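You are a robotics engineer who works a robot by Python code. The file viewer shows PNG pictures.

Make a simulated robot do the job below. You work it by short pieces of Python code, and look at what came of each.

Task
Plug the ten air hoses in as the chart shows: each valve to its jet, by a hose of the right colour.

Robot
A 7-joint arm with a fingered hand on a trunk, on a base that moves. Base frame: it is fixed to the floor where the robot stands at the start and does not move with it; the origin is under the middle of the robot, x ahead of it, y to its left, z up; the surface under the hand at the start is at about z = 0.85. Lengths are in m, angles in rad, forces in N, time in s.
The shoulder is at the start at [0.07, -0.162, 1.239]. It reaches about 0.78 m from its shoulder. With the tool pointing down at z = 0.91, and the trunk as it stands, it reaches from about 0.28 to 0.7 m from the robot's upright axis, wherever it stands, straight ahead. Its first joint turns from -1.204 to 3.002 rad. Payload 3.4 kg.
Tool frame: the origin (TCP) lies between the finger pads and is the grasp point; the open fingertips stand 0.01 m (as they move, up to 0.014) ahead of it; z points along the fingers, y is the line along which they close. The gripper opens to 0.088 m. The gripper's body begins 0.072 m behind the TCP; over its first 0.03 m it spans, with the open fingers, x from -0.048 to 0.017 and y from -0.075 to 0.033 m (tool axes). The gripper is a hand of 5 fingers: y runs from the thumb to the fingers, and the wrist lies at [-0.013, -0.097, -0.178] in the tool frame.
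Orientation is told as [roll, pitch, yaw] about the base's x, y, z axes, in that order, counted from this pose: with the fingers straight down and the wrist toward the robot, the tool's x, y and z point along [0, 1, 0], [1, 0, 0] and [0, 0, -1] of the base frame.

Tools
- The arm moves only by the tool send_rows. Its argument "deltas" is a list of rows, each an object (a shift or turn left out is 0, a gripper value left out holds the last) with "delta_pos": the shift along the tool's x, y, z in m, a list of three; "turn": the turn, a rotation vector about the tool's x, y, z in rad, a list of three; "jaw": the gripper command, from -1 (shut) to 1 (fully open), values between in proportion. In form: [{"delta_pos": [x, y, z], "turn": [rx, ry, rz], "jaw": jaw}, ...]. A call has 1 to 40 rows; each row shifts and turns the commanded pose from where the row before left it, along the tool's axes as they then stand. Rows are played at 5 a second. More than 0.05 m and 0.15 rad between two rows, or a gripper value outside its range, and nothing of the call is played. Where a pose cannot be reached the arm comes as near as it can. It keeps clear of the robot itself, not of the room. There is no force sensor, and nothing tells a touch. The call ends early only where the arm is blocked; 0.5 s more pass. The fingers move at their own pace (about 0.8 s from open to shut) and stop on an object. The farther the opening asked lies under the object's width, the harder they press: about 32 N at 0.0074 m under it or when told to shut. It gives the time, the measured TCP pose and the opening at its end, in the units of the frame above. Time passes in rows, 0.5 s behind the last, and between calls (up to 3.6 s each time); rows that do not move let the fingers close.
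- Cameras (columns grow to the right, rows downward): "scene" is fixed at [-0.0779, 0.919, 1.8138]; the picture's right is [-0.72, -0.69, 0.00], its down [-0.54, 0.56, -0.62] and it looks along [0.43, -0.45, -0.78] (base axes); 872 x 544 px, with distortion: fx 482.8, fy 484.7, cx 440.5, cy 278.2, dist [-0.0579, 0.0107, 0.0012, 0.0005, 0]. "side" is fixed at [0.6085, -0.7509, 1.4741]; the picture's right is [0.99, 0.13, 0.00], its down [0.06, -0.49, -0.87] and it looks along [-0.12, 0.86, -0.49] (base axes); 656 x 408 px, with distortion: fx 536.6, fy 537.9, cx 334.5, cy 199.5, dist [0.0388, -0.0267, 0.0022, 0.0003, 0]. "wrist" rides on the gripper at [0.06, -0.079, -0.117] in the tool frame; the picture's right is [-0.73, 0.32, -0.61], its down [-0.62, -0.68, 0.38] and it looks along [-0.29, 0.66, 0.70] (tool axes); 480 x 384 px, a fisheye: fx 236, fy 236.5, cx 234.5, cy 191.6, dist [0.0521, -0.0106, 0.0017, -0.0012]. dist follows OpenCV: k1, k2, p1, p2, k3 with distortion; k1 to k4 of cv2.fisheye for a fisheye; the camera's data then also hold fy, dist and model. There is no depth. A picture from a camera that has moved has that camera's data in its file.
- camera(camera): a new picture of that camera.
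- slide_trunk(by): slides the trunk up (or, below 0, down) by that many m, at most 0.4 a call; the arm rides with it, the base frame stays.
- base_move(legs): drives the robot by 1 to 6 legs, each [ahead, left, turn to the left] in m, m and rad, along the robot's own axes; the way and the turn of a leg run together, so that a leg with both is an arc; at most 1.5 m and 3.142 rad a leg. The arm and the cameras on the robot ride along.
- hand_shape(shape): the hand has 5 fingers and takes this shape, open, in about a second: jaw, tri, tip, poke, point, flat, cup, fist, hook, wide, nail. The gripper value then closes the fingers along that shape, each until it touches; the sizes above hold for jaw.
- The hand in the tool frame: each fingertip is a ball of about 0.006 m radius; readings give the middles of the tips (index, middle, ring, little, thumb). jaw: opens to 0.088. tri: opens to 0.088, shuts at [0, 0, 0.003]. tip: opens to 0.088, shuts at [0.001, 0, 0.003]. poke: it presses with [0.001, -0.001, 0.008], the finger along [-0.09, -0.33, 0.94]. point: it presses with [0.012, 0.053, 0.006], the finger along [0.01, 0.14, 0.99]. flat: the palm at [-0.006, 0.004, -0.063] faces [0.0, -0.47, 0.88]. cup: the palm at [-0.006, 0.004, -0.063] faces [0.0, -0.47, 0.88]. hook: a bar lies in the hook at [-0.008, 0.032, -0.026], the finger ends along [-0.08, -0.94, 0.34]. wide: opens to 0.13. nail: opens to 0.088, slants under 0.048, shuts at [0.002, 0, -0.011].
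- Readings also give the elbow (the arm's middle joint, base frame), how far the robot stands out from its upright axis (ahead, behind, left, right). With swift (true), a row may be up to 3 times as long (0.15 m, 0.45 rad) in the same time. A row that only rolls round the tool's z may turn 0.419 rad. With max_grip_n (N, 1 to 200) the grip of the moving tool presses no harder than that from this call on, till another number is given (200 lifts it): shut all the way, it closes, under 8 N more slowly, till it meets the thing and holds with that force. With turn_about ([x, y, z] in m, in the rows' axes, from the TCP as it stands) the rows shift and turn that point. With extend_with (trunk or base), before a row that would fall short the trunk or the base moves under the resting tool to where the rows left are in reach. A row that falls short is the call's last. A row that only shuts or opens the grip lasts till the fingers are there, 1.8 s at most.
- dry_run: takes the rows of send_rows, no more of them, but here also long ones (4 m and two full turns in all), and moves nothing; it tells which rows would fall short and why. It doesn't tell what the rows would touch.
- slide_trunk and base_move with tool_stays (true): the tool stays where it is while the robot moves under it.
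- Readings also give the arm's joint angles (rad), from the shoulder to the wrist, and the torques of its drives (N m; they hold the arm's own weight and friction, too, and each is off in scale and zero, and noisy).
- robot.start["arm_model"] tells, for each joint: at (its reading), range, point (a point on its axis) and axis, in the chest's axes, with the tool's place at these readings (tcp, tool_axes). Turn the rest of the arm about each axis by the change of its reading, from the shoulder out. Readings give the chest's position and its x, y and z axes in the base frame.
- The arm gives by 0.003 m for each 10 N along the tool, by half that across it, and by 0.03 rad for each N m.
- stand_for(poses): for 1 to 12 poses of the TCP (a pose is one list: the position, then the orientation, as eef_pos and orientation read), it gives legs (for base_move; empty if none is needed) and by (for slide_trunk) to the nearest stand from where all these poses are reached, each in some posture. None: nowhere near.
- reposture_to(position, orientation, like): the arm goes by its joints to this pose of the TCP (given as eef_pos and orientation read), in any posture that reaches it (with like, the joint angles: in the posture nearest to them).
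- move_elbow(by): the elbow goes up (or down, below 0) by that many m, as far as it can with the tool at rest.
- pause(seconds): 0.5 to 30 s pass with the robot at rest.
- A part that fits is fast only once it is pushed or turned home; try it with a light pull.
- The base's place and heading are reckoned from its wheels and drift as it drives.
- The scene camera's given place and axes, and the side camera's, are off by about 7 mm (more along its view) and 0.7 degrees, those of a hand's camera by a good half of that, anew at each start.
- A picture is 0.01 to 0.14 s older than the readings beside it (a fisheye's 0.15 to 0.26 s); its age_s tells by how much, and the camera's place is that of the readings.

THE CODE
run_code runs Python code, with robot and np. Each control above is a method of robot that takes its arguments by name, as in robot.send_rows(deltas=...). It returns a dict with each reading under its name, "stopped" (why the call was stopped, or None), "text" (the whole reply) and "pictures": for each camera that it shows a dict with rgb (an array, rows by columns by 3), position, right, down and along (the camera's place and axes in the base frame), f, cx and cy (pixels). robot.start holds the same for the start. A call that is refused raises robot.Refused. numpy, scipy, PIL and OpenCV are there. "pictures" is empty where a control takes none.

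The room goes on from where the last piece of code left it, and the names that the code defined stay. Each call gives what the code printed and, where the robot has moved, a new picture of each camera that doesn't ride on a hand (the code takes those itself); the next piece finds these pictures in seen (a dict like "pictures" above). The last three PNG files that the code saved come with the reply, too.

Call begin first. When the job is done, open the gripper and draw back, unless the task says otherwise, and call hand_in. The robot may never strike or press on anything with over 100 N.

Request:
begin()

```text
The code runs in /workdir/runs/start0.
time_s: 0.0
eef_pos: [0.461, -0.3108, 1.1376]
orientation: [0.001, -0.001, 0.0]
grip_width: 0.0874
shape: jaw
fingertips: [[0.0048, 0.0503, 0.0022], [-0.0087, 0.0501, 0.0028], [-0.0229, 0.0503, 0.0005], [-0.0361, 0.048, -0.0161], [-0.0004, -0.0499, 0.0007]]
joint angles: [-0.23, 2.089, 0.166, 2.066, 1.515, -0.742, 0.799]
joint torques: [6.27, 8.56, 5.4, -1.91, -0.19, 0.33, 0.01]
elbow: [0.1326, -0.4289, 1.3835]
trunk travel left (down, up): [-0.725, 0.215]
robot x, y, heading: [-0.0006, 0.0002, 0.005]
stands out: [0.525, 0.261, 0.261, 0.507]
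chest position: [0.001, -0.0023, 1.2373]
chest axes: [[1.0, 0.0, -0.0003], [0.0, 1.0, 0.0021], [0.0003, -0.0021, 1.0]]
at 0 s; pictures: scene, side
```

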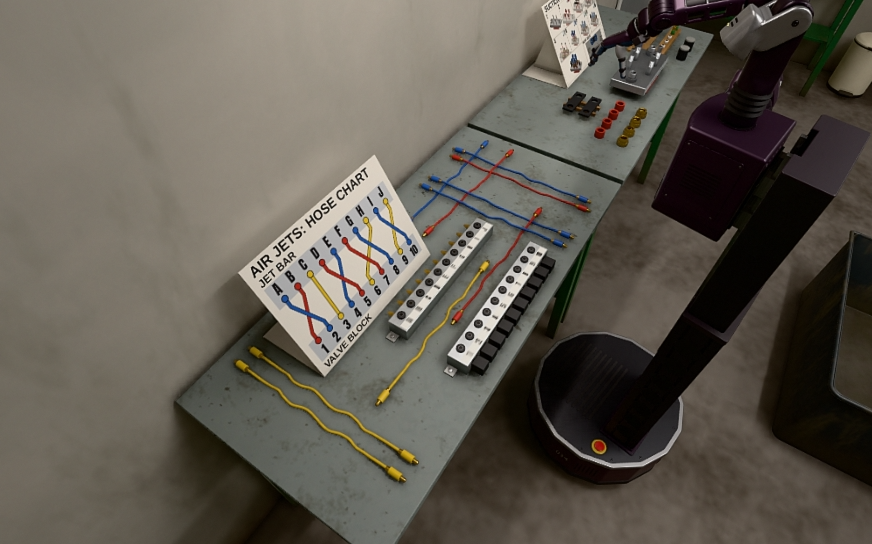

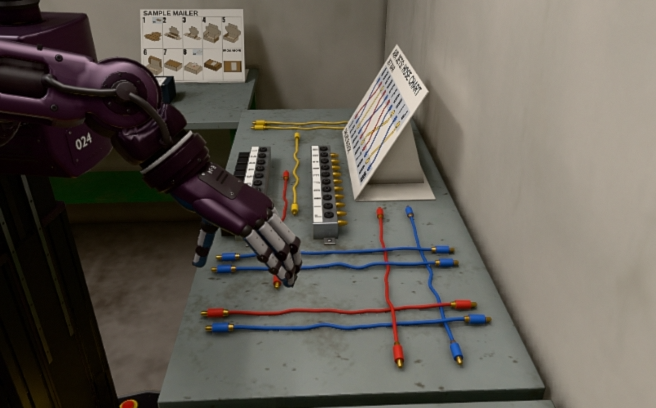

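```python
import numpy as np, cv2, os, time
from PIL import Image
print({k:(v if k!='pictures' else None) for k,v in robot.start.items() if k not in ('text',)})
for k,p in robot.start['pictures'].items():
    print(k,{a:b for a,b in p.items() if a!='rgb'})
def save(img,name,crop=None,s=1):
    if crop: 
        x0,y0,x1,y1=crop; img=img[y0:y1,x0:x1]
    if s!=1: img=cv2.resize(img,None,fx=s,fy=s,interpolation=cv2.INTER_CUBIC)
    Image.fromarray(img).save(name)
P=robot.start['pictures']
save(P['scene']['rgb'],'a.png',(225,140,445,390),5)
save(P['scene']['rgb'],'b.png',(360,120,620,420),4)
w=robot.camera(camera='wrist')
print({a:b for a,b in w['pictures']['wrist'].items() if a!='rgb'})
save(w['pictures']['wrist']['rgb'],'c.png',None,2)
```

```text
{'stopped': None, 'time_s': 0.0, 'eef_pos': [0.461, -0.3108, 1.1376], 'orientation': [0.001, -0.001, 0.0], 'grip_width': 0.0874, 'shape': 'jaw', 'fingertips': [[0.0048, 0.0503, 0.0022], [-0.0087, 0.0501, 0.0028], [-0.0229, 0.0503, 0.0005], [-0.0361, 0.048, -0.0161], [-0.0004, -0.0499, 0.0007]], 'joint angles': [-0.23, 2.089, 0.166, 2.066, 1.515, -0.742, 0.799], 'joint torques': [6.27, 8.56, 5.4, -1.91, -0.19, 0.33, 0.01], 'elbow': [0.1326, -0.4289, 1.3835], 'trunk travel left (down, up)': [-0.725, 0.215], 'robot x, y, heading': [-0.0006, 0.0002, 0.005], 'stands out': [0.525, 0.261, 0.261, 0.507], 'chest position': [0.001, -0.0023, 1.2373], 'chest axes': [[1.0, 0.0, -0.0003], [0.0, 1.0, 0.0021], [0.0003, -0.0021, 1.0]], 'pictures': None, 'arm_model': {'at': [-0.23073, 2.08968, 0.16546, 2.06647, 1.51495, -0.74229, 0.79901], 'range': [[-1.15192, 2.96706], [-0.40143, 2.56563], [-2.56563, 2.56563], [0.03491, 2.51327], [-2.86234, 2.86234], [-1.41372, 1.41372], [-3.00197, 3.00197]], 'point': [[0.0697, -0.0925, 0.0002], [0.0697, -0.159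, 0.0004], [0.0802, -0.2394, 0.0453], [0.133, -0.4246, 0.1476], [0.2178, -0.4048, 0.133], [0.3633, -0.3189, 0.0786], [0.3964, -0.319, 0.0347]], 'axis': [[0.0, -1.0, 0.0021], [-0.9735, 0.0005, 0.2285], [0.1133, -0.8674, 0.4846], [0.0354, 0.4909, 0.8705], [0.8195, 0.4842, -0.3064], [0.573, -0.6957, 0.4332], [0.6017, -0.0018, -0.7987]], 'slides': [False, False, False, False, False, False, False], 'tcp': [0.4601, -0.3067, -0.0993], 'tool_axes': [[-0.0009, 1.0, -0.0029], [1.0, 0.0009, -0.0002], [-0.0002, -0.0029, -1.0]]}}
scene {'position': array([-0.0779,  0.919 ,  1.8138]), 'right': array([-0.7222, -0.6917,  0.    ]), 'down': array([-0.5405,  0.5643, -0.624 ]), 'along': array([ 0.4316, -0.4507, -0.7814]), 'f': 482.8, 'cx': 440.5, 'cy': 278.2, 'fy': 484.7, 'dist': array([-0.0579,  0.0107,  0.0012,  0.0005,  0.    ]), 'model': 'radial', 'age_s': 0.044}
wrist {'position': array([ 0.3817, -0.253 ,  1.2549]), 'right': array([ 0.3252, -0.7263,  0.6056]), 'down': array([-0.6803, -0.6245, -0.3837]), 'along': array([ 0.6569, -0.2872, -0.6972]), 'f': 236.0, 'cx': 234.5, 'cy': 191.6, 'fy': 236.5, 'dist': array([ 0.0521, -0.0106,  0.0017, -0.0012]), 'model': 'fisheye', 'age_s': 0.212}
side {'position': array([ 0.6085, -0.7509,  1.4741]), 'right': array([0.9912, 0.1326, 0.    ]), 'down': array([ 0.0649, -0.4853, -0.8719]), 'along': array([-0.1156,  0.8642, -0.4896]), 'f': 536.6, 'cx': 334.5, 'cy': 199.5, 'fy': 537.9, 'dist': array([ 0.0388, -0.0267,  0.0022,  0.0003,  0.    ]), 'model': 'radial', 'age_s': 0.092}
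{'position': array([ 0.3817, -0.253 ,  1.2549]), 'right': array([ 0.3252, -0.7263,  0.6056]), 'down': array([-0.6803, -0.6245, -0.3837]), 'along': array([ 0.6569, -0.2872, -0.6972]), 'f': 236.0, 'cx': 234.5, 'cy': 191.6, 'fy': 236.5, 'dist': array([ 0.0521, -0.0106,  0.0017, -0.0012]), 'model': 'fisheye', 'age_s': 0.212}
at 0 s; pictures: a.png, b.png, c.png
```

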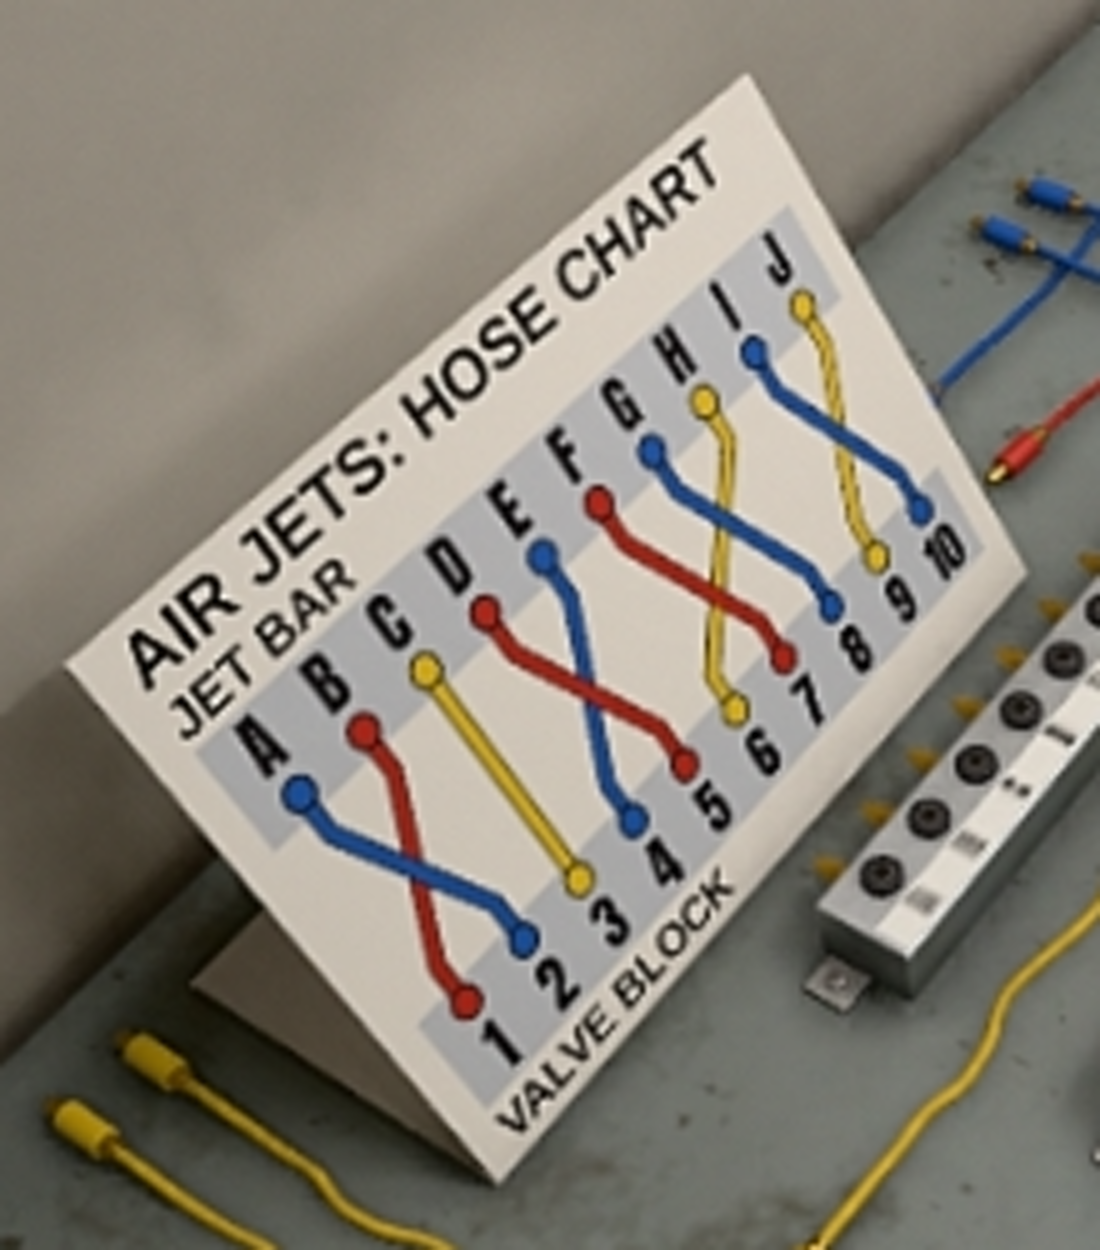

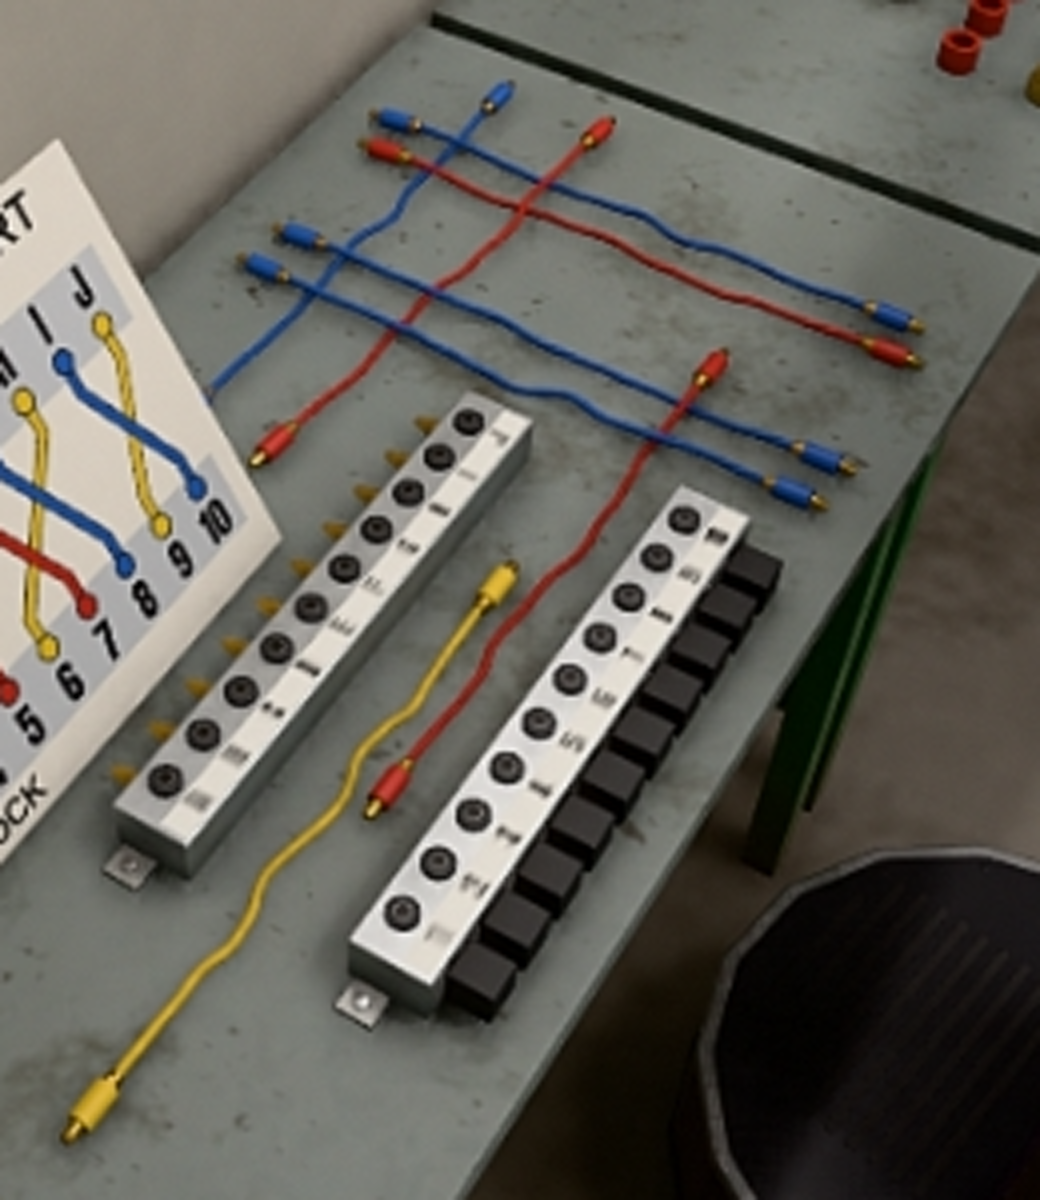

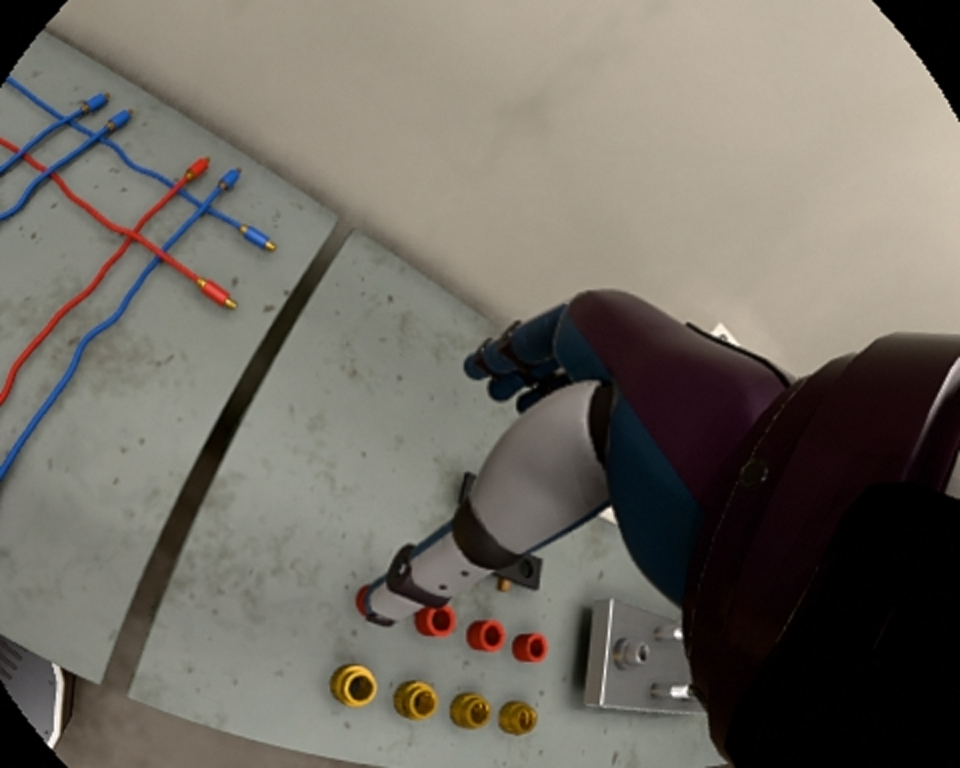

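```python
lib = r'''
import numpy as np, cv2
from PIL import Image
from scipy.spatial.transform import Rotation as Rot
def save(img,name,crop=None,s=1):
    if crop is not None: 
        x0,y0,x1,y1=[int(c) for c in crop]; img=img[max(y0,0):y1,max(x0,0):x1]
    if s!=1: img=cv2.resize(img,None,fx=s,fy=s,interpolation=cv2.INTER_CUBIC)
    Image.fromarray(img).save(name)
def Kof(p): return np.array([[p['f'],0,p['cx']],[0,p['fy'],p['cy']],[0,0,1.]])
def Rof(p):
    R=np.array([p['right'],p['down'],p['along']],float).T
    u,s,vt=np.linalg.svd(R); return u@vt
def ray(p,uv):
    uv=np.array(uv,float).reshape(-1,1,2)
    if p['model']=='fisheye': n=cv2.fisheye.undistortPoints(uv,Kof(p),np.array(p['dist'],float))
    else: n=cv2.undistortPoints(uv,Kof(p),np.array(p['dist'],float))
    n=n.reshape(-1,2); d=np.c_[n,np.ones(len(n))]@Rof(p).T
    d/=np.linalg.norm(d,axis=1)[:,None]
    return d[0] if len(d)==1 else d
def proj(p,X):
    X=np.array(X,float); one=X.ndim==1
    c=(X.reshape(-1,3)-p['position'])@Rof(p)
    k=p['dist']
    if p['model']=='fisheye':
        r=np.hypot(c[:,0],c[:,1])+1e-12; th=np.arctan2(r,c[:,2])
        td=th*(1+k[0]*th**2+k[1]*th**4+k[2]*th**6+k[3]*th**8)
        x=c[:,0]/r*td; y=c[:,1]/r*td
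    else:
        a=c[:,0]/c[:,2]; b=c[:,1]/c[:,2]; r2=a*a+b*b
        f=1+k[0]*r2+k[1]*r2**2+k[4]*r2**3
        x=a*f+2*k[2]*a*b+k[3]*(r2+2*a*a); y=b*f+k[2]*(r2+2*b*b)+2*k[3]*a*b
    o=np.c_[p['f']*x+p['cx'],p['fy']*y+p['cy']]
    return o[0] if one else o
def onz(p,uv,z):
    d=ray(p,uv); 
    if d.ndim==1: return p['position']+d*(z-p['position'][2])/d[2]
    return p['position']+d*((z-p['position'][2])/d[:,2])[:,None]
def tri(obs):
    A=np.zeros((3,3));b=np.zeros(3)
    for p,uv in obs:
        d=ray(p,uv);M=np.eye(3)-np.outer(d,d);A+=M;b+=M@p['position']
    X=np.linalg.solve(A,b)
    return X,[np.round(proj(p,X)-uv,1) for p,uv in obs]
def ortho(p,x0,x1,y0,y1,z,res=0.001,grid=0.05):
    # picture: up=+x, left=+y
    xs=np.arange(x1,x0,-res); ys=np.arange(y1,y0,-res)
    Y,X=np.meshgrid(ys,xs)
    uv=proj(p,np.c_[X.ravel(),Y.ravel(),np.full(X.size,z)]).astype(np.float32)
    im=cv2.remap(p['rgb'],uv[:,0].reshape(X.shape),uv[:,1].reshape(X.shape),cv2.INTER_CUBIC)
    if grid:
        for x in np.arange(np.ceil(x0/grid)*grid,x1,grid):
            r=int(round((x1-x)/res)); cv2.line(im,(0,r),(8,r),(255,255,255),1); cv2.putText(im,'%.2f'%x,(10,r+4),0,0.4,(255,255,255),1)
            for y in np.arange(np.ceil(y0/grid)*grid,y1,grid):
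                c=int(round((y1-y)/res)); cv2.drawMarker(im,(c,r),(255,255,255),0,5,1)
        for y in np.arange(np.ceil(y0/grid)*grid,y1,grid):
            c=int(round((y1-y)/res)); cv2.putText(im,'%.2f'%y,(c-15,12),0,0.4,(255,255,255),1)
    return im
R0=np.array([[0,1,0],[1,0,0],[0,0,-1.]]).T
def o2R(o): return Rot.from_euler('xyz',o).as_matrix()@R0
def R2o(R): return Rot.from_matrix(R@R0.T).as_euler('xyz')
'''
open('lib.py','w').write(lib); exec(lib)
np.set_printoptions(precision=4,suppress=True,linewidth=160)
S0=robot.start['pictures']
for a,b in [((360+915/4,120+327/4),(207,328)),((360+510/4,120+85/4),(461,364)),((360+257/4,120+462/4),(379,209)),((360+130/4,120+865/4),(330,150))]:
    print(tri([(S0['scene'],a),(S0['side'],b)]))
save(ortho(S0['scene'],0.2,0.95,-0.25,1.0,0.853),'a.png')
save(ortho(S0['side'],0.2,0.95,-0.25,1.0,0.853),'b.png')
save(S0['side']['rgb'],'c.png',(180,100,520,400),4)
```

```text
(array([ 0.3239, -0.1268,  0.8702]), [array([2. , 0.4]), array([ 3.7, -0.6])])
(array([ 0.723 , -0.1447,  0.8664]), [array([1.3, 0.9]), array([ 3.1, -1.5])])
(array([0.5735, 0.2967, 0.8664]), [array([1.4, 1. ]), array([ 1.9, -0.9])])
(array([0.412 , 0.5749, 0.8728]), [array([-2.7, -1.7]), array([-2.4,  1. ])])
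at 0 s; pictures: a.png, b.png, c.png
```

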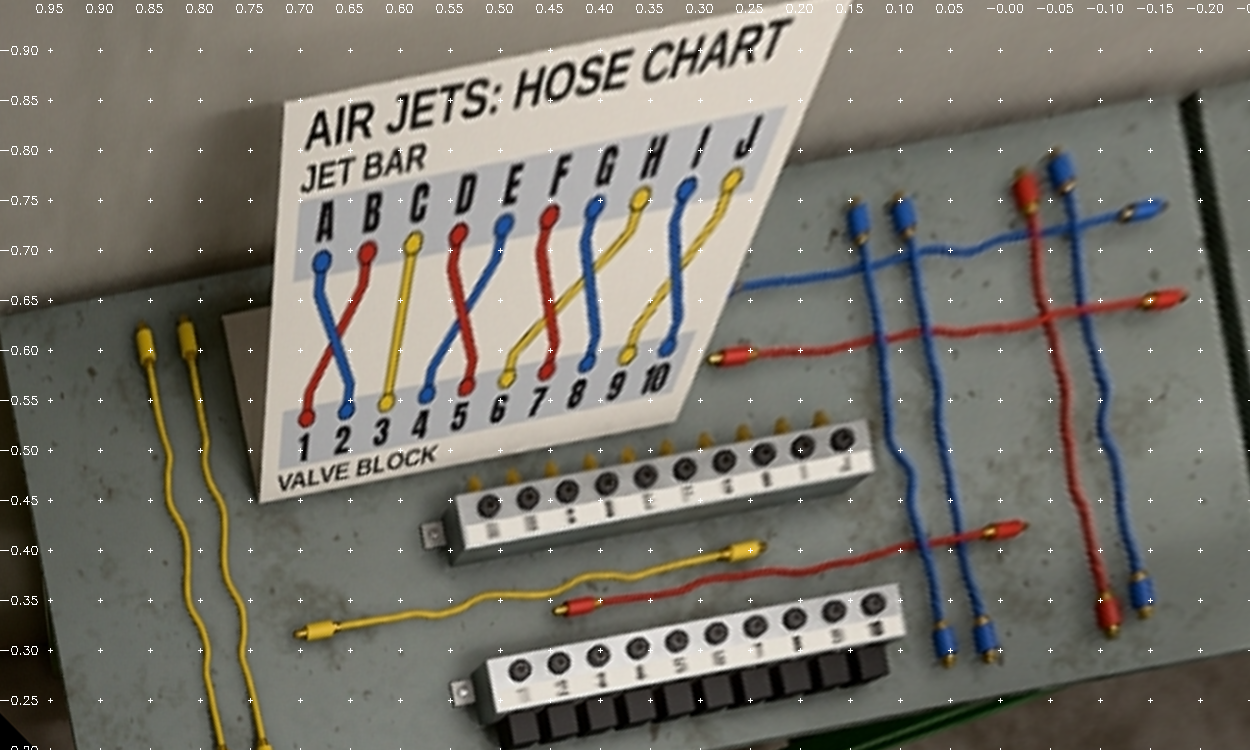

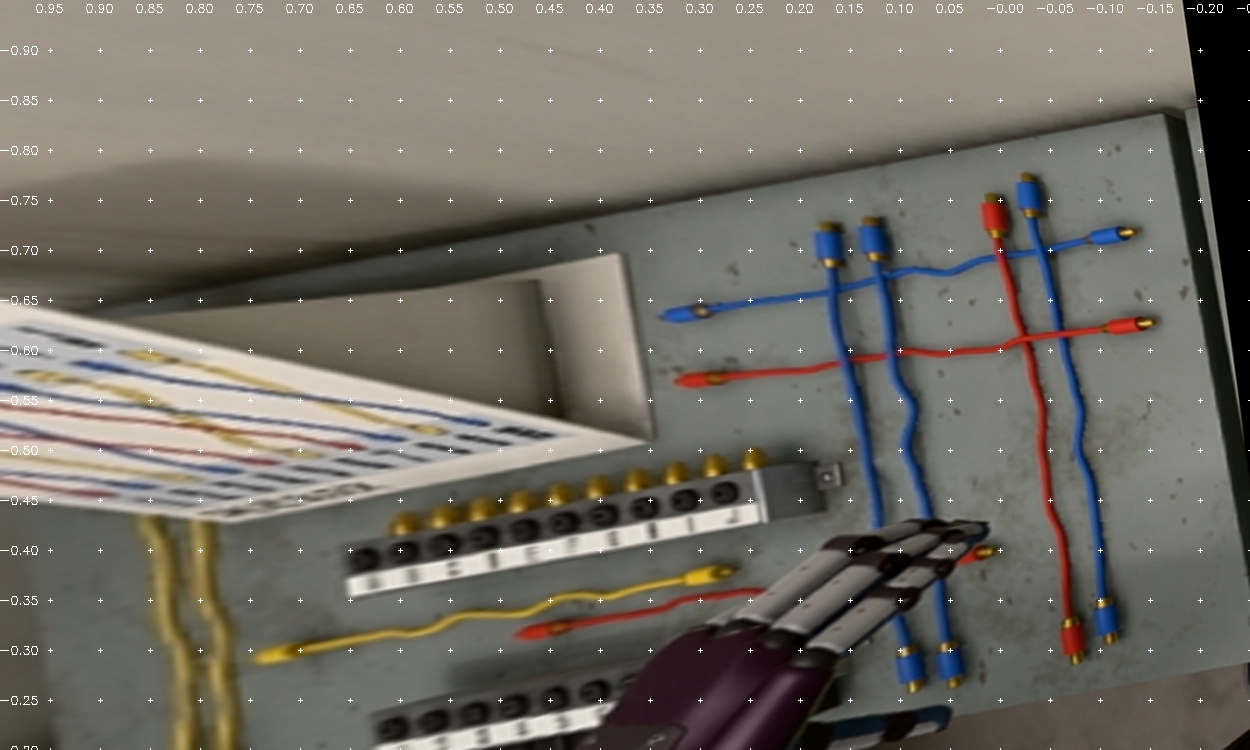

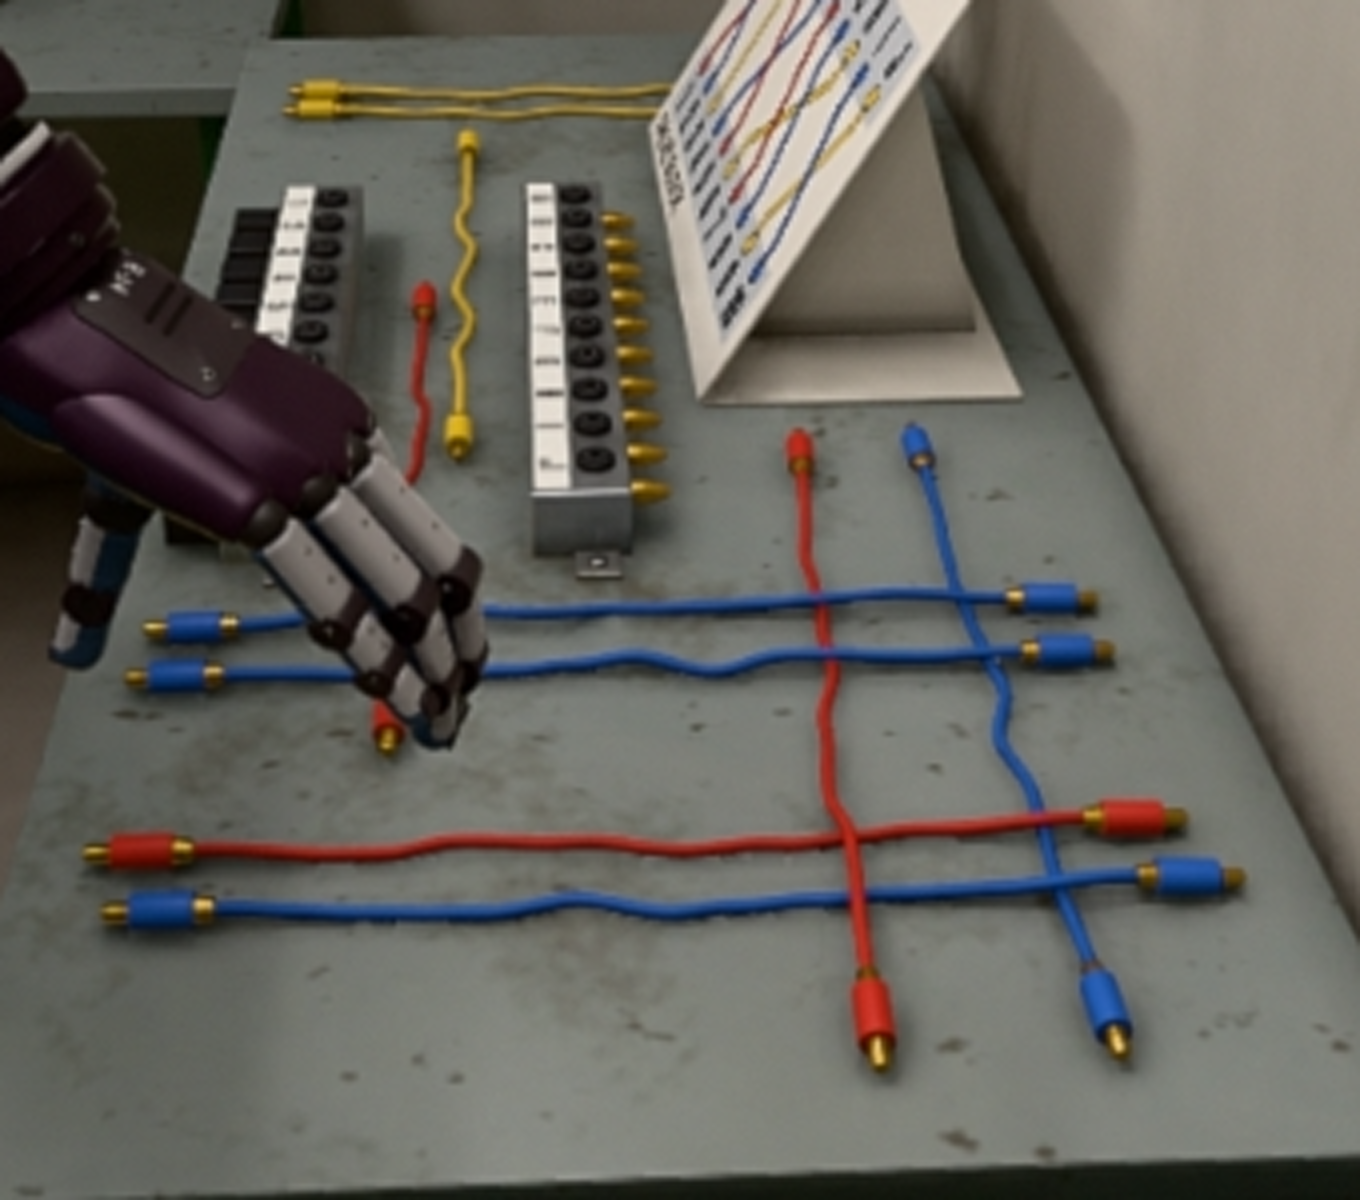

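```python
def cam(n): 
    r=robot.camera(camera=n); return r['pictures'][n]
ims=[];wims=[]
for sh in ['tri','tip','nail']:
    r=robot.hand_shape(shape=sh); print(sh,r['grip_width'],r['fingertips'])
    a=cam('side')['rgb'][120:320,150:350]
    r=robot.send_rows(deltas=[{'jaw':-0.62}]); print('  ',r['grip_width'],r['fingertips'])
    b=cam('side')['rgb'][120:320,150:350]
    wims.append(cam('wrist')['rgb'])
    r=robot.send_rows(deltas=[{'jaw':1}])
    ims.append(np.vstack([a,b]))
print(r['text'], r['pictures'].keys())
save(np.hstack(ims),'a.png',None,2.5)
save(np.hstack(wims),'b.png',None,1.3)
```

```text
tri 0.0864 [[0.0068, 0.0496, 0.002], [-0.0066, 0.05, 0.0027], [-0.0209, -0.0073, -0.0414], [-0.0312, -0.0069, -0.047], [-0.0004, -0.0499, 0.0007]]
   0.0136 [[0.0065, 0.0141, 0.0041], [-0.0073, 0.015, 0.004], [-0.0212, -0.0059, -0.0469], [-0.0307, -0.0073, -0.0524], [0.0006, -0.0147, 0.0033]]
tip 0.083 [[0.0008, 0.0502, 0.002], [-0.008, -0.0026, -0.036], [-0.0212, -0.0059, -0.0469], [-0.0307, -0.0073, -0.0524], [0.0, -0.0516, 0.0008]]
   0.0131 [[0.0003, 0.0128, 0.0031], [-0.0069, -0.0022, -0.0405], [-0.0212, -0.0059, -0.0469], [-0.0313, -0.0072, -0.0523], [-0.0001, -0.0147, 0.0024]]
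nail 0.0758 [[-0.0005, 0.0491, 0.0017], [-0.0069, -0.0022, -0.0405], [-0.0212, -0.0059, -0.0469], [-0.0313, -0.0072, -0.0523], [0.0004, -0.0497, 0.0015]]
   0.0158 [[0.0015, 0.0139, -0.0098], [-0.007, -0.0024, -0.0382], [-0.0212, -0.0058, -0.0462], [-0.031, -0.007, -0.052], [0.0019, -0.0152, -0.0115]]
time_s: 22.1
eef_pos: [0.4618, -0.3107, 1.1381]
orientation: [0.001, 0.001, 0.002]
grip_width: 0.0843
shape: nail
fingertips: [[0.0003, 0.0474, 0.0016], [-0.007, -0.0024, -0.0382], [-0.0212, -0.0058, -0.0462], [-0.031, -0.007, -0.052], [-0.0002, -0.0503, 0.0005]]
joint angles: [-0.232, 2.091, 0.168, 2.068, 1.515, -0.742, 0.803]
joint torques: [6.27, 8.32, 5.06, -1.75, -0.11, 0.28, 0.0]
elbow: [0.1347, -0.4276, 1.3865]
joints allow a turn about the tool's z of: [1.396, -1.571]
trunk travel left (down, up): [-0.725, 0.215]
robot x, y, heading: [-0.0006, 0.0002, 0.005]
stands out: [0.517, 0.261, 0.261, 0.506]
chest position: [0.001, -0.0023, 1.2373]
chest axes: [[1.0, 0.0, -0.0002], [0.0, 1.0, 0.0021], [0.0002, -0.0021, 1.0]] dict_keys([])
at 22 s; pictures: scene, side, a.png, b.png
```

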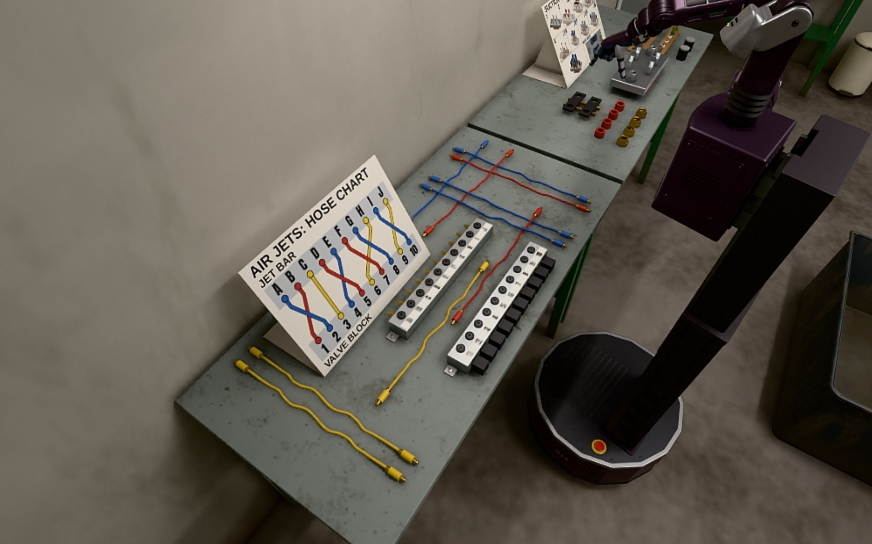

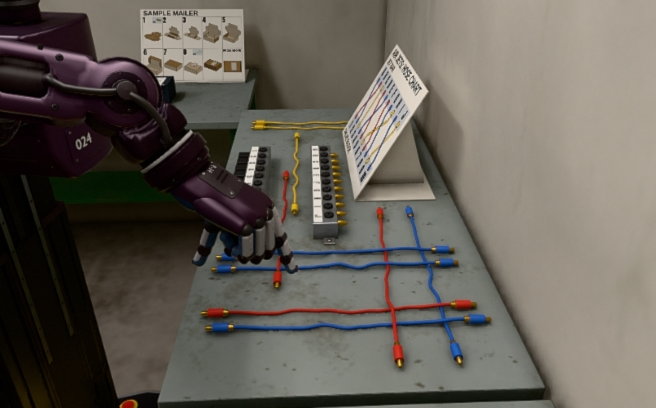

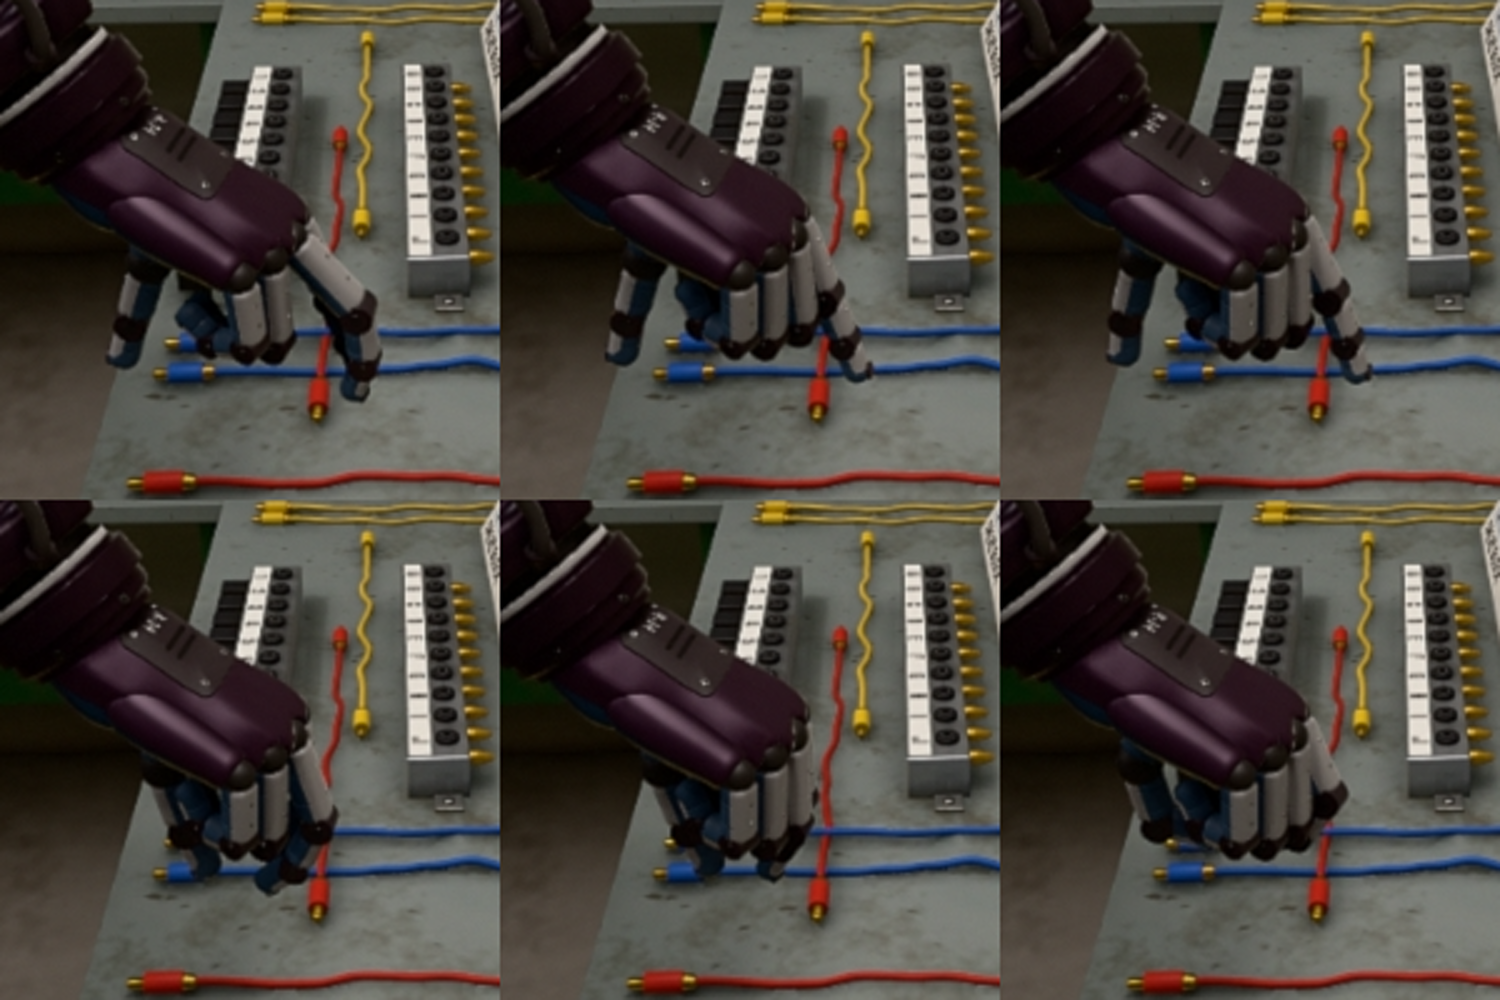

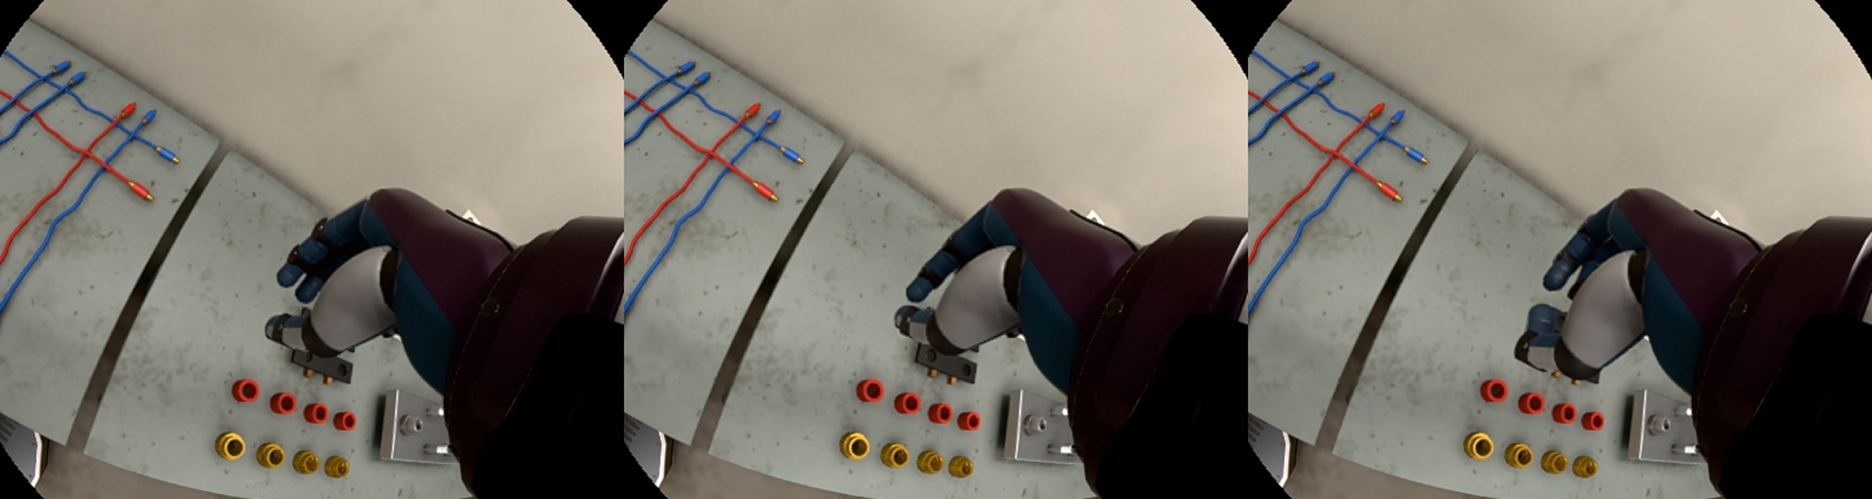

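```python
lib2 = r'''
ST={}
def upd(r):
    ST['r']=r; ST['p']=np.array(r['eef_pos']); ST['R']=o2R(r['orientation']); ST['q']=np.array(r['joint angles']); return r
def cam(n):
    r=robot.camera(camera=n); p=r['pictures'][n]
    if 'eef_pos' in r: upd(r)
    p['tp']=ST['p'].copy(); p['tR']=ST['R'].copy(); p['base']=ST['r']['robot x, y, heading']; p['q']=ST['q'].copy(); p['tips']=np.array(ST['r']['fingertips'])
    return p
def mkrows(p0,R0_,wps,step=0.03,ang=0.12,jaw=None):
    rows=[];p=np.array(p0,float);R=R0_.copy()
    for w in wps:
        p1,R1=np.array(w[0],float),w[1]
        st=w[2] if len(w)>2 else step
        rv=Rot.from_matrix(R.T@R1).as_rotvec(); d=p1-p
        n=int(max(1,np.ceil(np.linalg.norm(d)/st-1e-6),np.ceil(np.linalg.norm(rv)/ang)))
        for i in range(n):
            row={'delta_pos':[float(x) for x in R.T@d/n],'turn':[float(x) for x in rv/n]}
            if jaw is not None: row['jaw']=float(jaw)
            rows.append(row); R=R@Rot.from_rotvec(rv/n).as_matrix()
        p=p1
    return rows
def brief(r=None):
    r=r or ST['r']
    return 't%.0f p%s o%s w%.4f q%s elb%s base%s cz%.3f %s'%(r['time_s'],r['eef_pos'],r['orientation'],r['grip_width'],np.round(r['joint angles'],2).tolist(),r['elbow'],r['robot x, y, heading'],r['chest position'][2],r['stopped'] or '')
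def go(wps,step=0.03,ang=0.12,jaw=None,quiet=False,**kw):
    rows=mkrows(ST['p'],ST['R'],wps,step,ang,jaw)
    for i in range(0,len(rows),40):
        r=upd(robot.send_rows(deltas=rows[i:i+40],**kw))
        if r['stopped']: print('STOPPED',r['text']); break
    e=ST['p']-wps[-1][0]; ea=Rot.from_matrix(wps[-1][1].T@ST['R']).magnitude()
    if not quiet: print(brief(),'err',np.round(e*1000,1),round(ea,3))
    return r
def dry(wps):
    rows=mkrows(ST['p'],ST['R'],wps,0.3,0.6)
    return robot.dry_run(deltas=rows)['text']
def jw(w): return float(np.clip(w/0.044-1,-1,1))
def grip(w,**kw):
    r=upd(robot.send_rows(deltas=[{'jaw':jw(w)}],**kw)); return r
'''
open('lib2.py','w').write(lib2); exec(lib2)
upd(robot.hand_shape(shape='tip')); grip(0.016)
r=robot.camera(camera='side'); print(r.keys())
p=np.array([0.53,-0.30,1.2])
print(dry([(p,o2R([0,0,0]))]))
print(dry([(p,o2R([0.5,0,0]))]))
print(dry([(p,o2R([-0.5,0,0]))]))
print(dry([(p,o2R([0,0,1.4]))]))
print(dry([(p,o2R([0,0,-1.4]))]))
```

```text
dict_keys(['stopped', 'text', 'taken', 'pictures'])
every row is in reach
fingertips at the last pose, as now bent (base frame): [[0.541, -0.3, 1.197], [0.526, -0.307, 1.24], [0.523, -0.321, 1.247], [0.522, -0.331, 1.252], [0.516, -0.3, 1.198]]
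every row is in reach
fingertips at the last pose, as now bent (base frame): [[0.541, -0.298, 1.198], [0.526, -0.325, 1.232], [0.523, -0.341, 1.231], [0.522, -0.352, 1.231], [0.516, -0.299, 1.199]]
every row is in reach
fingertips at the last pose, as now bent (base frame): [[0.541, -0.301, 1.198], [0.526, -0.287, 1.239], [0.523, -0.296, 1.252], [0.522, -0.302, 1.261], [0.516, -0.301, 1.199]]
every row is in reach
fingertips at the last pose, as now bent (base frame): [[0.531, -0.288, 1.197], [0.535, -0.304, 1.24], [0.548, -0.309, 1.247], [0.558, -0.312, 1.252], [0.526, -0.313, 1.198]]
would fall short: row 3 (row 3: joint 2, 6 at its end (1 is at the shoulder); short by 0.011 m and 0.157 rad; the last pose is in reach with the trunk moved by -0.1 m; with extend_with the robot looks for a place from which the rows are in reach)
fingertips at the last pose, as now bent (base frame): [[0.531, -0.312, 1.197], [0.521, -0.298, 1.24], [0.507, -0.297, 1.247], [0.497, -0.298, 1.252], [0.526, -0.287, 1.198]]
at 25 s; pictures: scene, side
```

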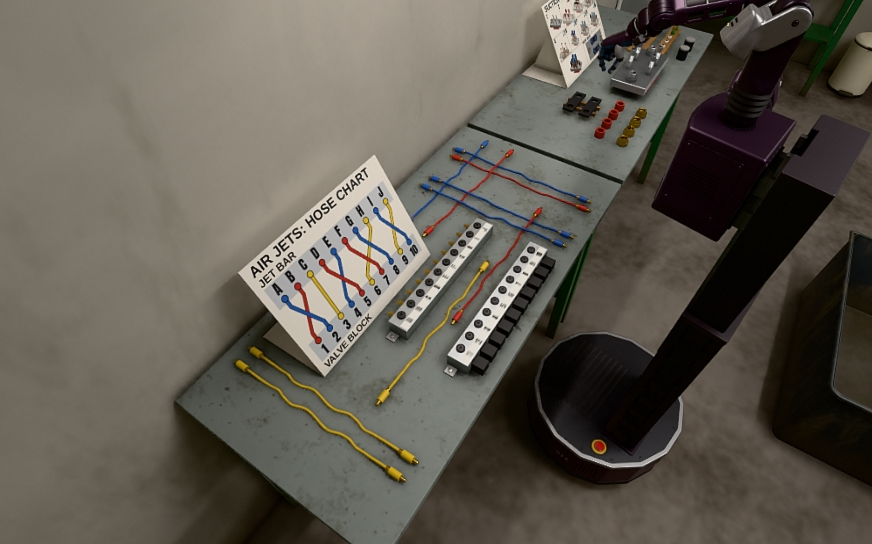

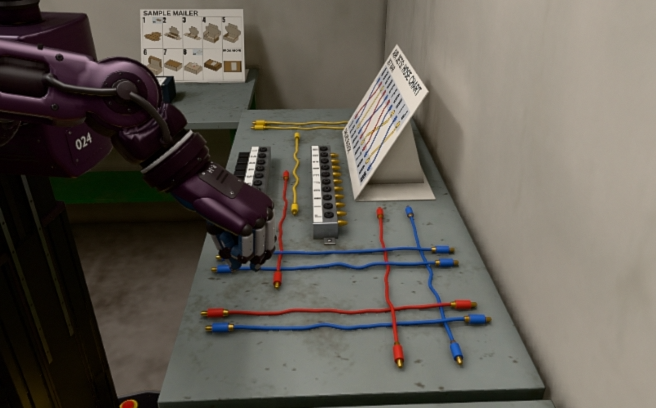

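```python
p=np.array([0.52,-0.25,1.22])
HV=[]
def drawtool(pic,s=3,half=110):
    im=cv2.resize(pic['rgb'],None,fx=s,fy=s,interpolation=cv2.INTER_CUBIC)
    def P(v): return tuple(np.round((proj(pic,pic['tp']+pic['tR']@np.array(v))+0.5)*s-0.5).astype(int))
    for v,c in [([0.03,0,0],(255,0,0)),([0,0.03,0],(0,255,0)),([0,0,0.03],(0,0,255))]:
        cv2.line(im,P([0,0,0]),P(v),c,1)
    cv2.circle(im,P([0.06,-0.079,-0.117]),5,(255,255,0),1)
    for t in pic['tips']: cv2.circle(im,P(t),3,(0,255,255),1)
    c=np.array(P([0,-0.03,-0.06])); h=half*s
    im=np.pad(im,((h,h),(h,h),(0,0)))
    return im[c[1]:c[1]+2*h,c[0]:c[0]+2*h]
for o in ([-0.45,0,0],[0,-0.45,1.5]):
    go([(p,o2R(o))]); HV.append(cam('side'))
save(np.hstack([drawtool(h) for h in HV]),'a.png')
```

```text
t26 p[0.516, -0.2486, 1.2195] o[-0.449, -0.003, -0.001] w0.0155 q[-0.5, 2.51, 0.6, 1.9, 1.48, -1.1, 0.92] elb[0.2157, -0.3311, 1.4558] base[-0.0006, 0.0002, 0.005] cz1.237  err [-4.   1.4 -0.5] 0.003
t30 p[0.5214, -0.25, 1.2198] o[-0.001, -0.417, 1.429] w0.0155 q[-1.12, 2.16, 1.16, 1.11, 2.84, -1.4, -1.38] elb[0.2491, -0.4032, 1.3178] base[-0.0006, 0.0002, 0.005] cz1.242  err [ 1.4  0.  -0.2] 0.079
at 30 s; pictures: scene, side, a.png
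```

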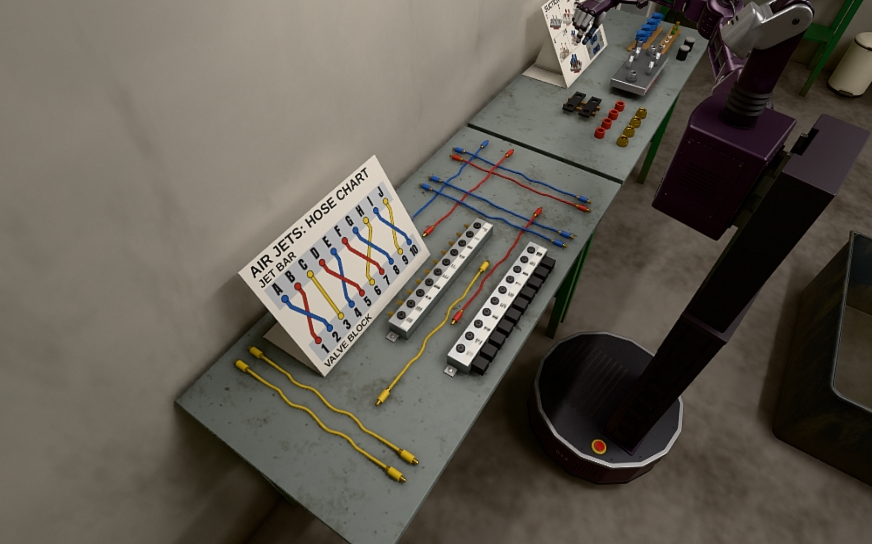

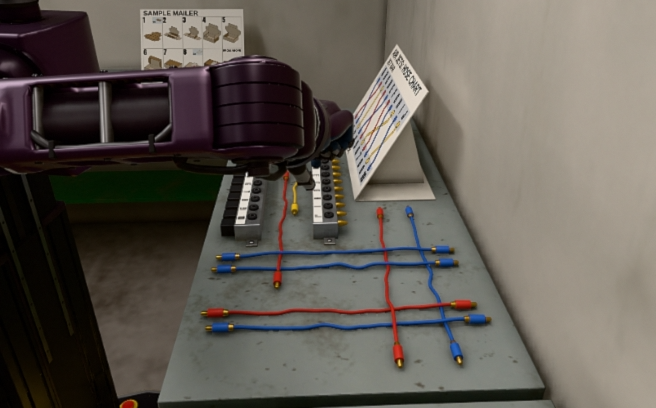

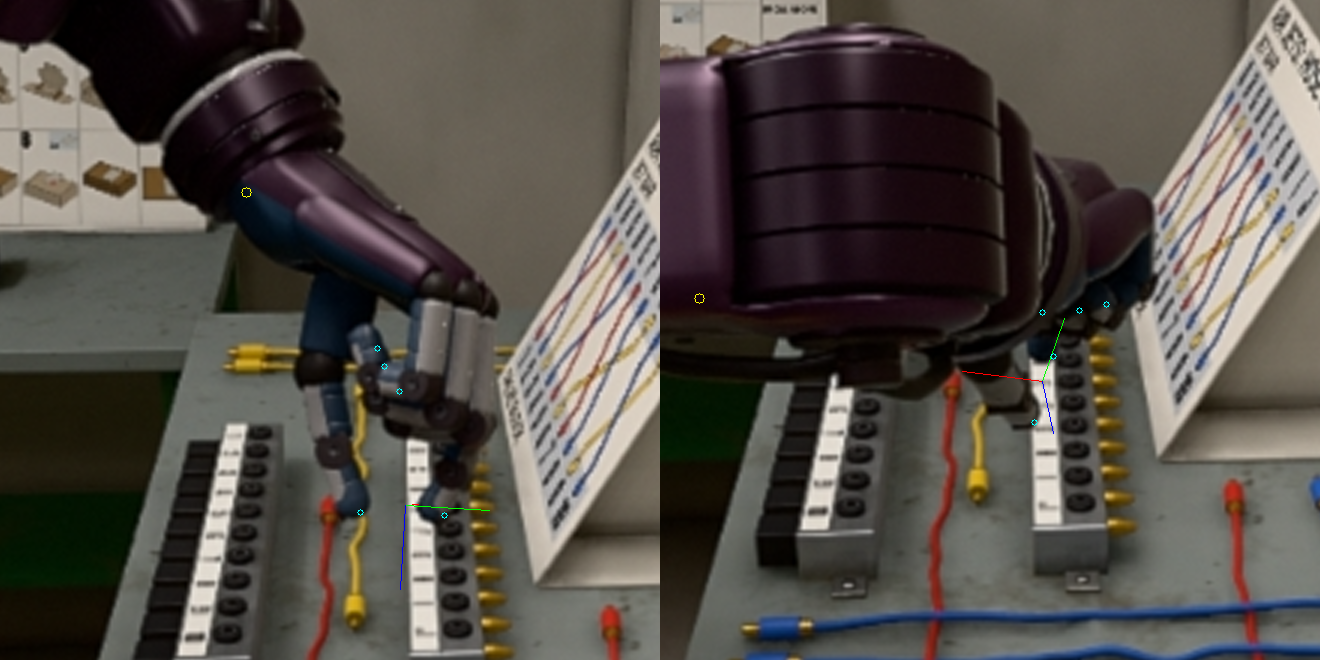

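```python
go([(p,o2R([0,0,0]))])
lib3 = r'''
AM=robot.start['arm_model']
Q0=np.array(AM['at']); QR=np.array(AM['range']); JP=np.array(AM['point']); JA=np.array(AM['axis']); JA/=np.linalg.norm(JA,axis=1)[:,None]
T0=np.array(AM['tcp']); TR0=np.array(AM['tool_axes']).T
u_,s_,vt_=np.linalg.svd(TR0); TR0=u_@vt_
def rodr(a,t):
    K=np.array([[0,-a[2],a[1]],[a[2],0,-a[0]],[-a[1],a[0],0]]); return np.eye(3)+np.sin(t)*K+(1-np.cos(t))*K@K
def fk(q):
    R=np.eye(3);t=np.zeros(3);ps=[];ax=[]
    for i in range(7):
        ps.append(R@JP[i]+t); ax.append(R@JA[i])
        Ri=rodr(JA[i],q[i]-Q0[i]); t=t+R@(JP[i]-Ri@JP[i]); R=R@Ri
    return R@T0+t,R@TR0,np.array(ps),np.array(ax)
def chest(r=None):
    r=r or ST['r']; return np.array(r['chest position']),np.array(r['chest axes']).T
def Rz(a): return rodr(np.array([0,0,1.]),a)
QM=QR.mean(1); QH=(QR[:,1]-QR[:,0])/2
def ik(p,R,q,it=60,center=0.3):
    # p,R in chest axes
    q=np.array(q,float)
    for k in range(it):
        t,Rt,ps,ax=fk(q)
        e=np.r_[p-t,0.3*cv2.Rodrigues(R@Rt.T)[0].ravel()]
        J=np.r_[np.cross(ax,t-ps).T,0.3*ax.T]
        Ji=J.T@np.linalg.inv(J@J.T+1e-4*np.eye(6))
        dq=Ji@e
        if center and k<it-6:
            m=np.minimum(q-QR[:,0],QR[:,1]-q); g=-np.sign(q-QM)*np.exp(-m/0.25)
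            dq+=center*(np.eye(7)-Ji@J)@g
        n=np.abs(dq).max()
        if n>0.3: dq*=0.3/n
        q=np.clip(q+dq,QR[:,0],QR[:,1])
        if n<1e-4: break
    t,Rt,ps,ax=fk(q)
    err=np.linalg.norm(np.r_[p-t,0.3*cv2.Rodrigues(R@Rt.T)[0].ravel()])
    return q,err,np.minimum(q-QR[:,0],QR[:,1]-q).min()
'''
open('lib3.py','w').write(lib3); exec(lib3)
c,C=chest()
t,Rt,ps,ax=fk(ST['q']); print(c+C@t,ST['p'],R2o(C@Rt)); print(c+ps@C.T)
for h in HV:
    t,Rt,ps,ax=fk(h['q']); print(c+C@t,h['tp'],R2o(C@Rt),R2o(h['tR']))
t,Rt,ps,ax=fk(np.zeros(7)); print(t,'\n',ps,'\n',ax)
print(os.cpu_count())
```

```text
t33 p[0.5224, -0.2495, 1.2187] o[0.002, -0.004, -0.005] w0.0155 q[-0.39, 2.41, 0.41, 1.8, 1.88, -0.75, 0.71] elb[0.1875, -0.3596, 1.4477] base[-0.0006, 0.0002, 0.005] cz1.240  err [ 2.4  0.5 -1.3] 0.007
[ 0.5221 -0.2475  1.2211] [ 0.5224 -0.2495  1.2187] [-0.0009 -0.0052 -0.0046]
[[ 0.071  -0.0943  1.2396]
 [ 0.071  -0.1608  1.2397]
 [ 0.0975 -0.2226  1.3035]
 [ 0.1863 -0.3582  1.4493]
 [ 0.2722 -0.3379  1.4456]
 [ 0.4243 -0.2595  1.3984]
 [ 0.4577 -0.2597  1.3547]]
[ 0.5175 -0.2454  1.2208] [ 0.516  -0.2486  1.2195] [-0.4524 -0.0033 -0.0027] [-0.449 -0.003 -0.001]
[ 0.5225 -0.2468  1.218 ] [ 0.5214 -0.25    1.2198] [-0.0019 -0.4139  1.4248] [-0.001 -0.417  1.429]
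[ 0.0401 -0.148  -0.7699] 
 [[ 0.0697 -0.0925  0.0002]
 [ 0.0697 -0.159   0.0004]
 [ 0.0697 -0.1592 -0.0923]
 [ 0.0983 -0.1596 -0.3085]
 [ 0.0697 -0.1598 -0.392 ]
 [ 0.0697 -0.1602 -0.5695]
 [ 0.0698 -0.1603 -0.6245]] 
 [[ 0.     -1.      0.0021]
 [-1.      0.     -0.0002]
 [ 0.0002 -0.0021 -1.    ]
 [-0.     -1.      0.002 ]
 [ 0.0002 -0.002  -1.    ]
 [ 0.     -1.      0.002 ]
 [ 0.0003 -0.002  -1.    ]]
2
at 33 s; pictures: scene, side
```

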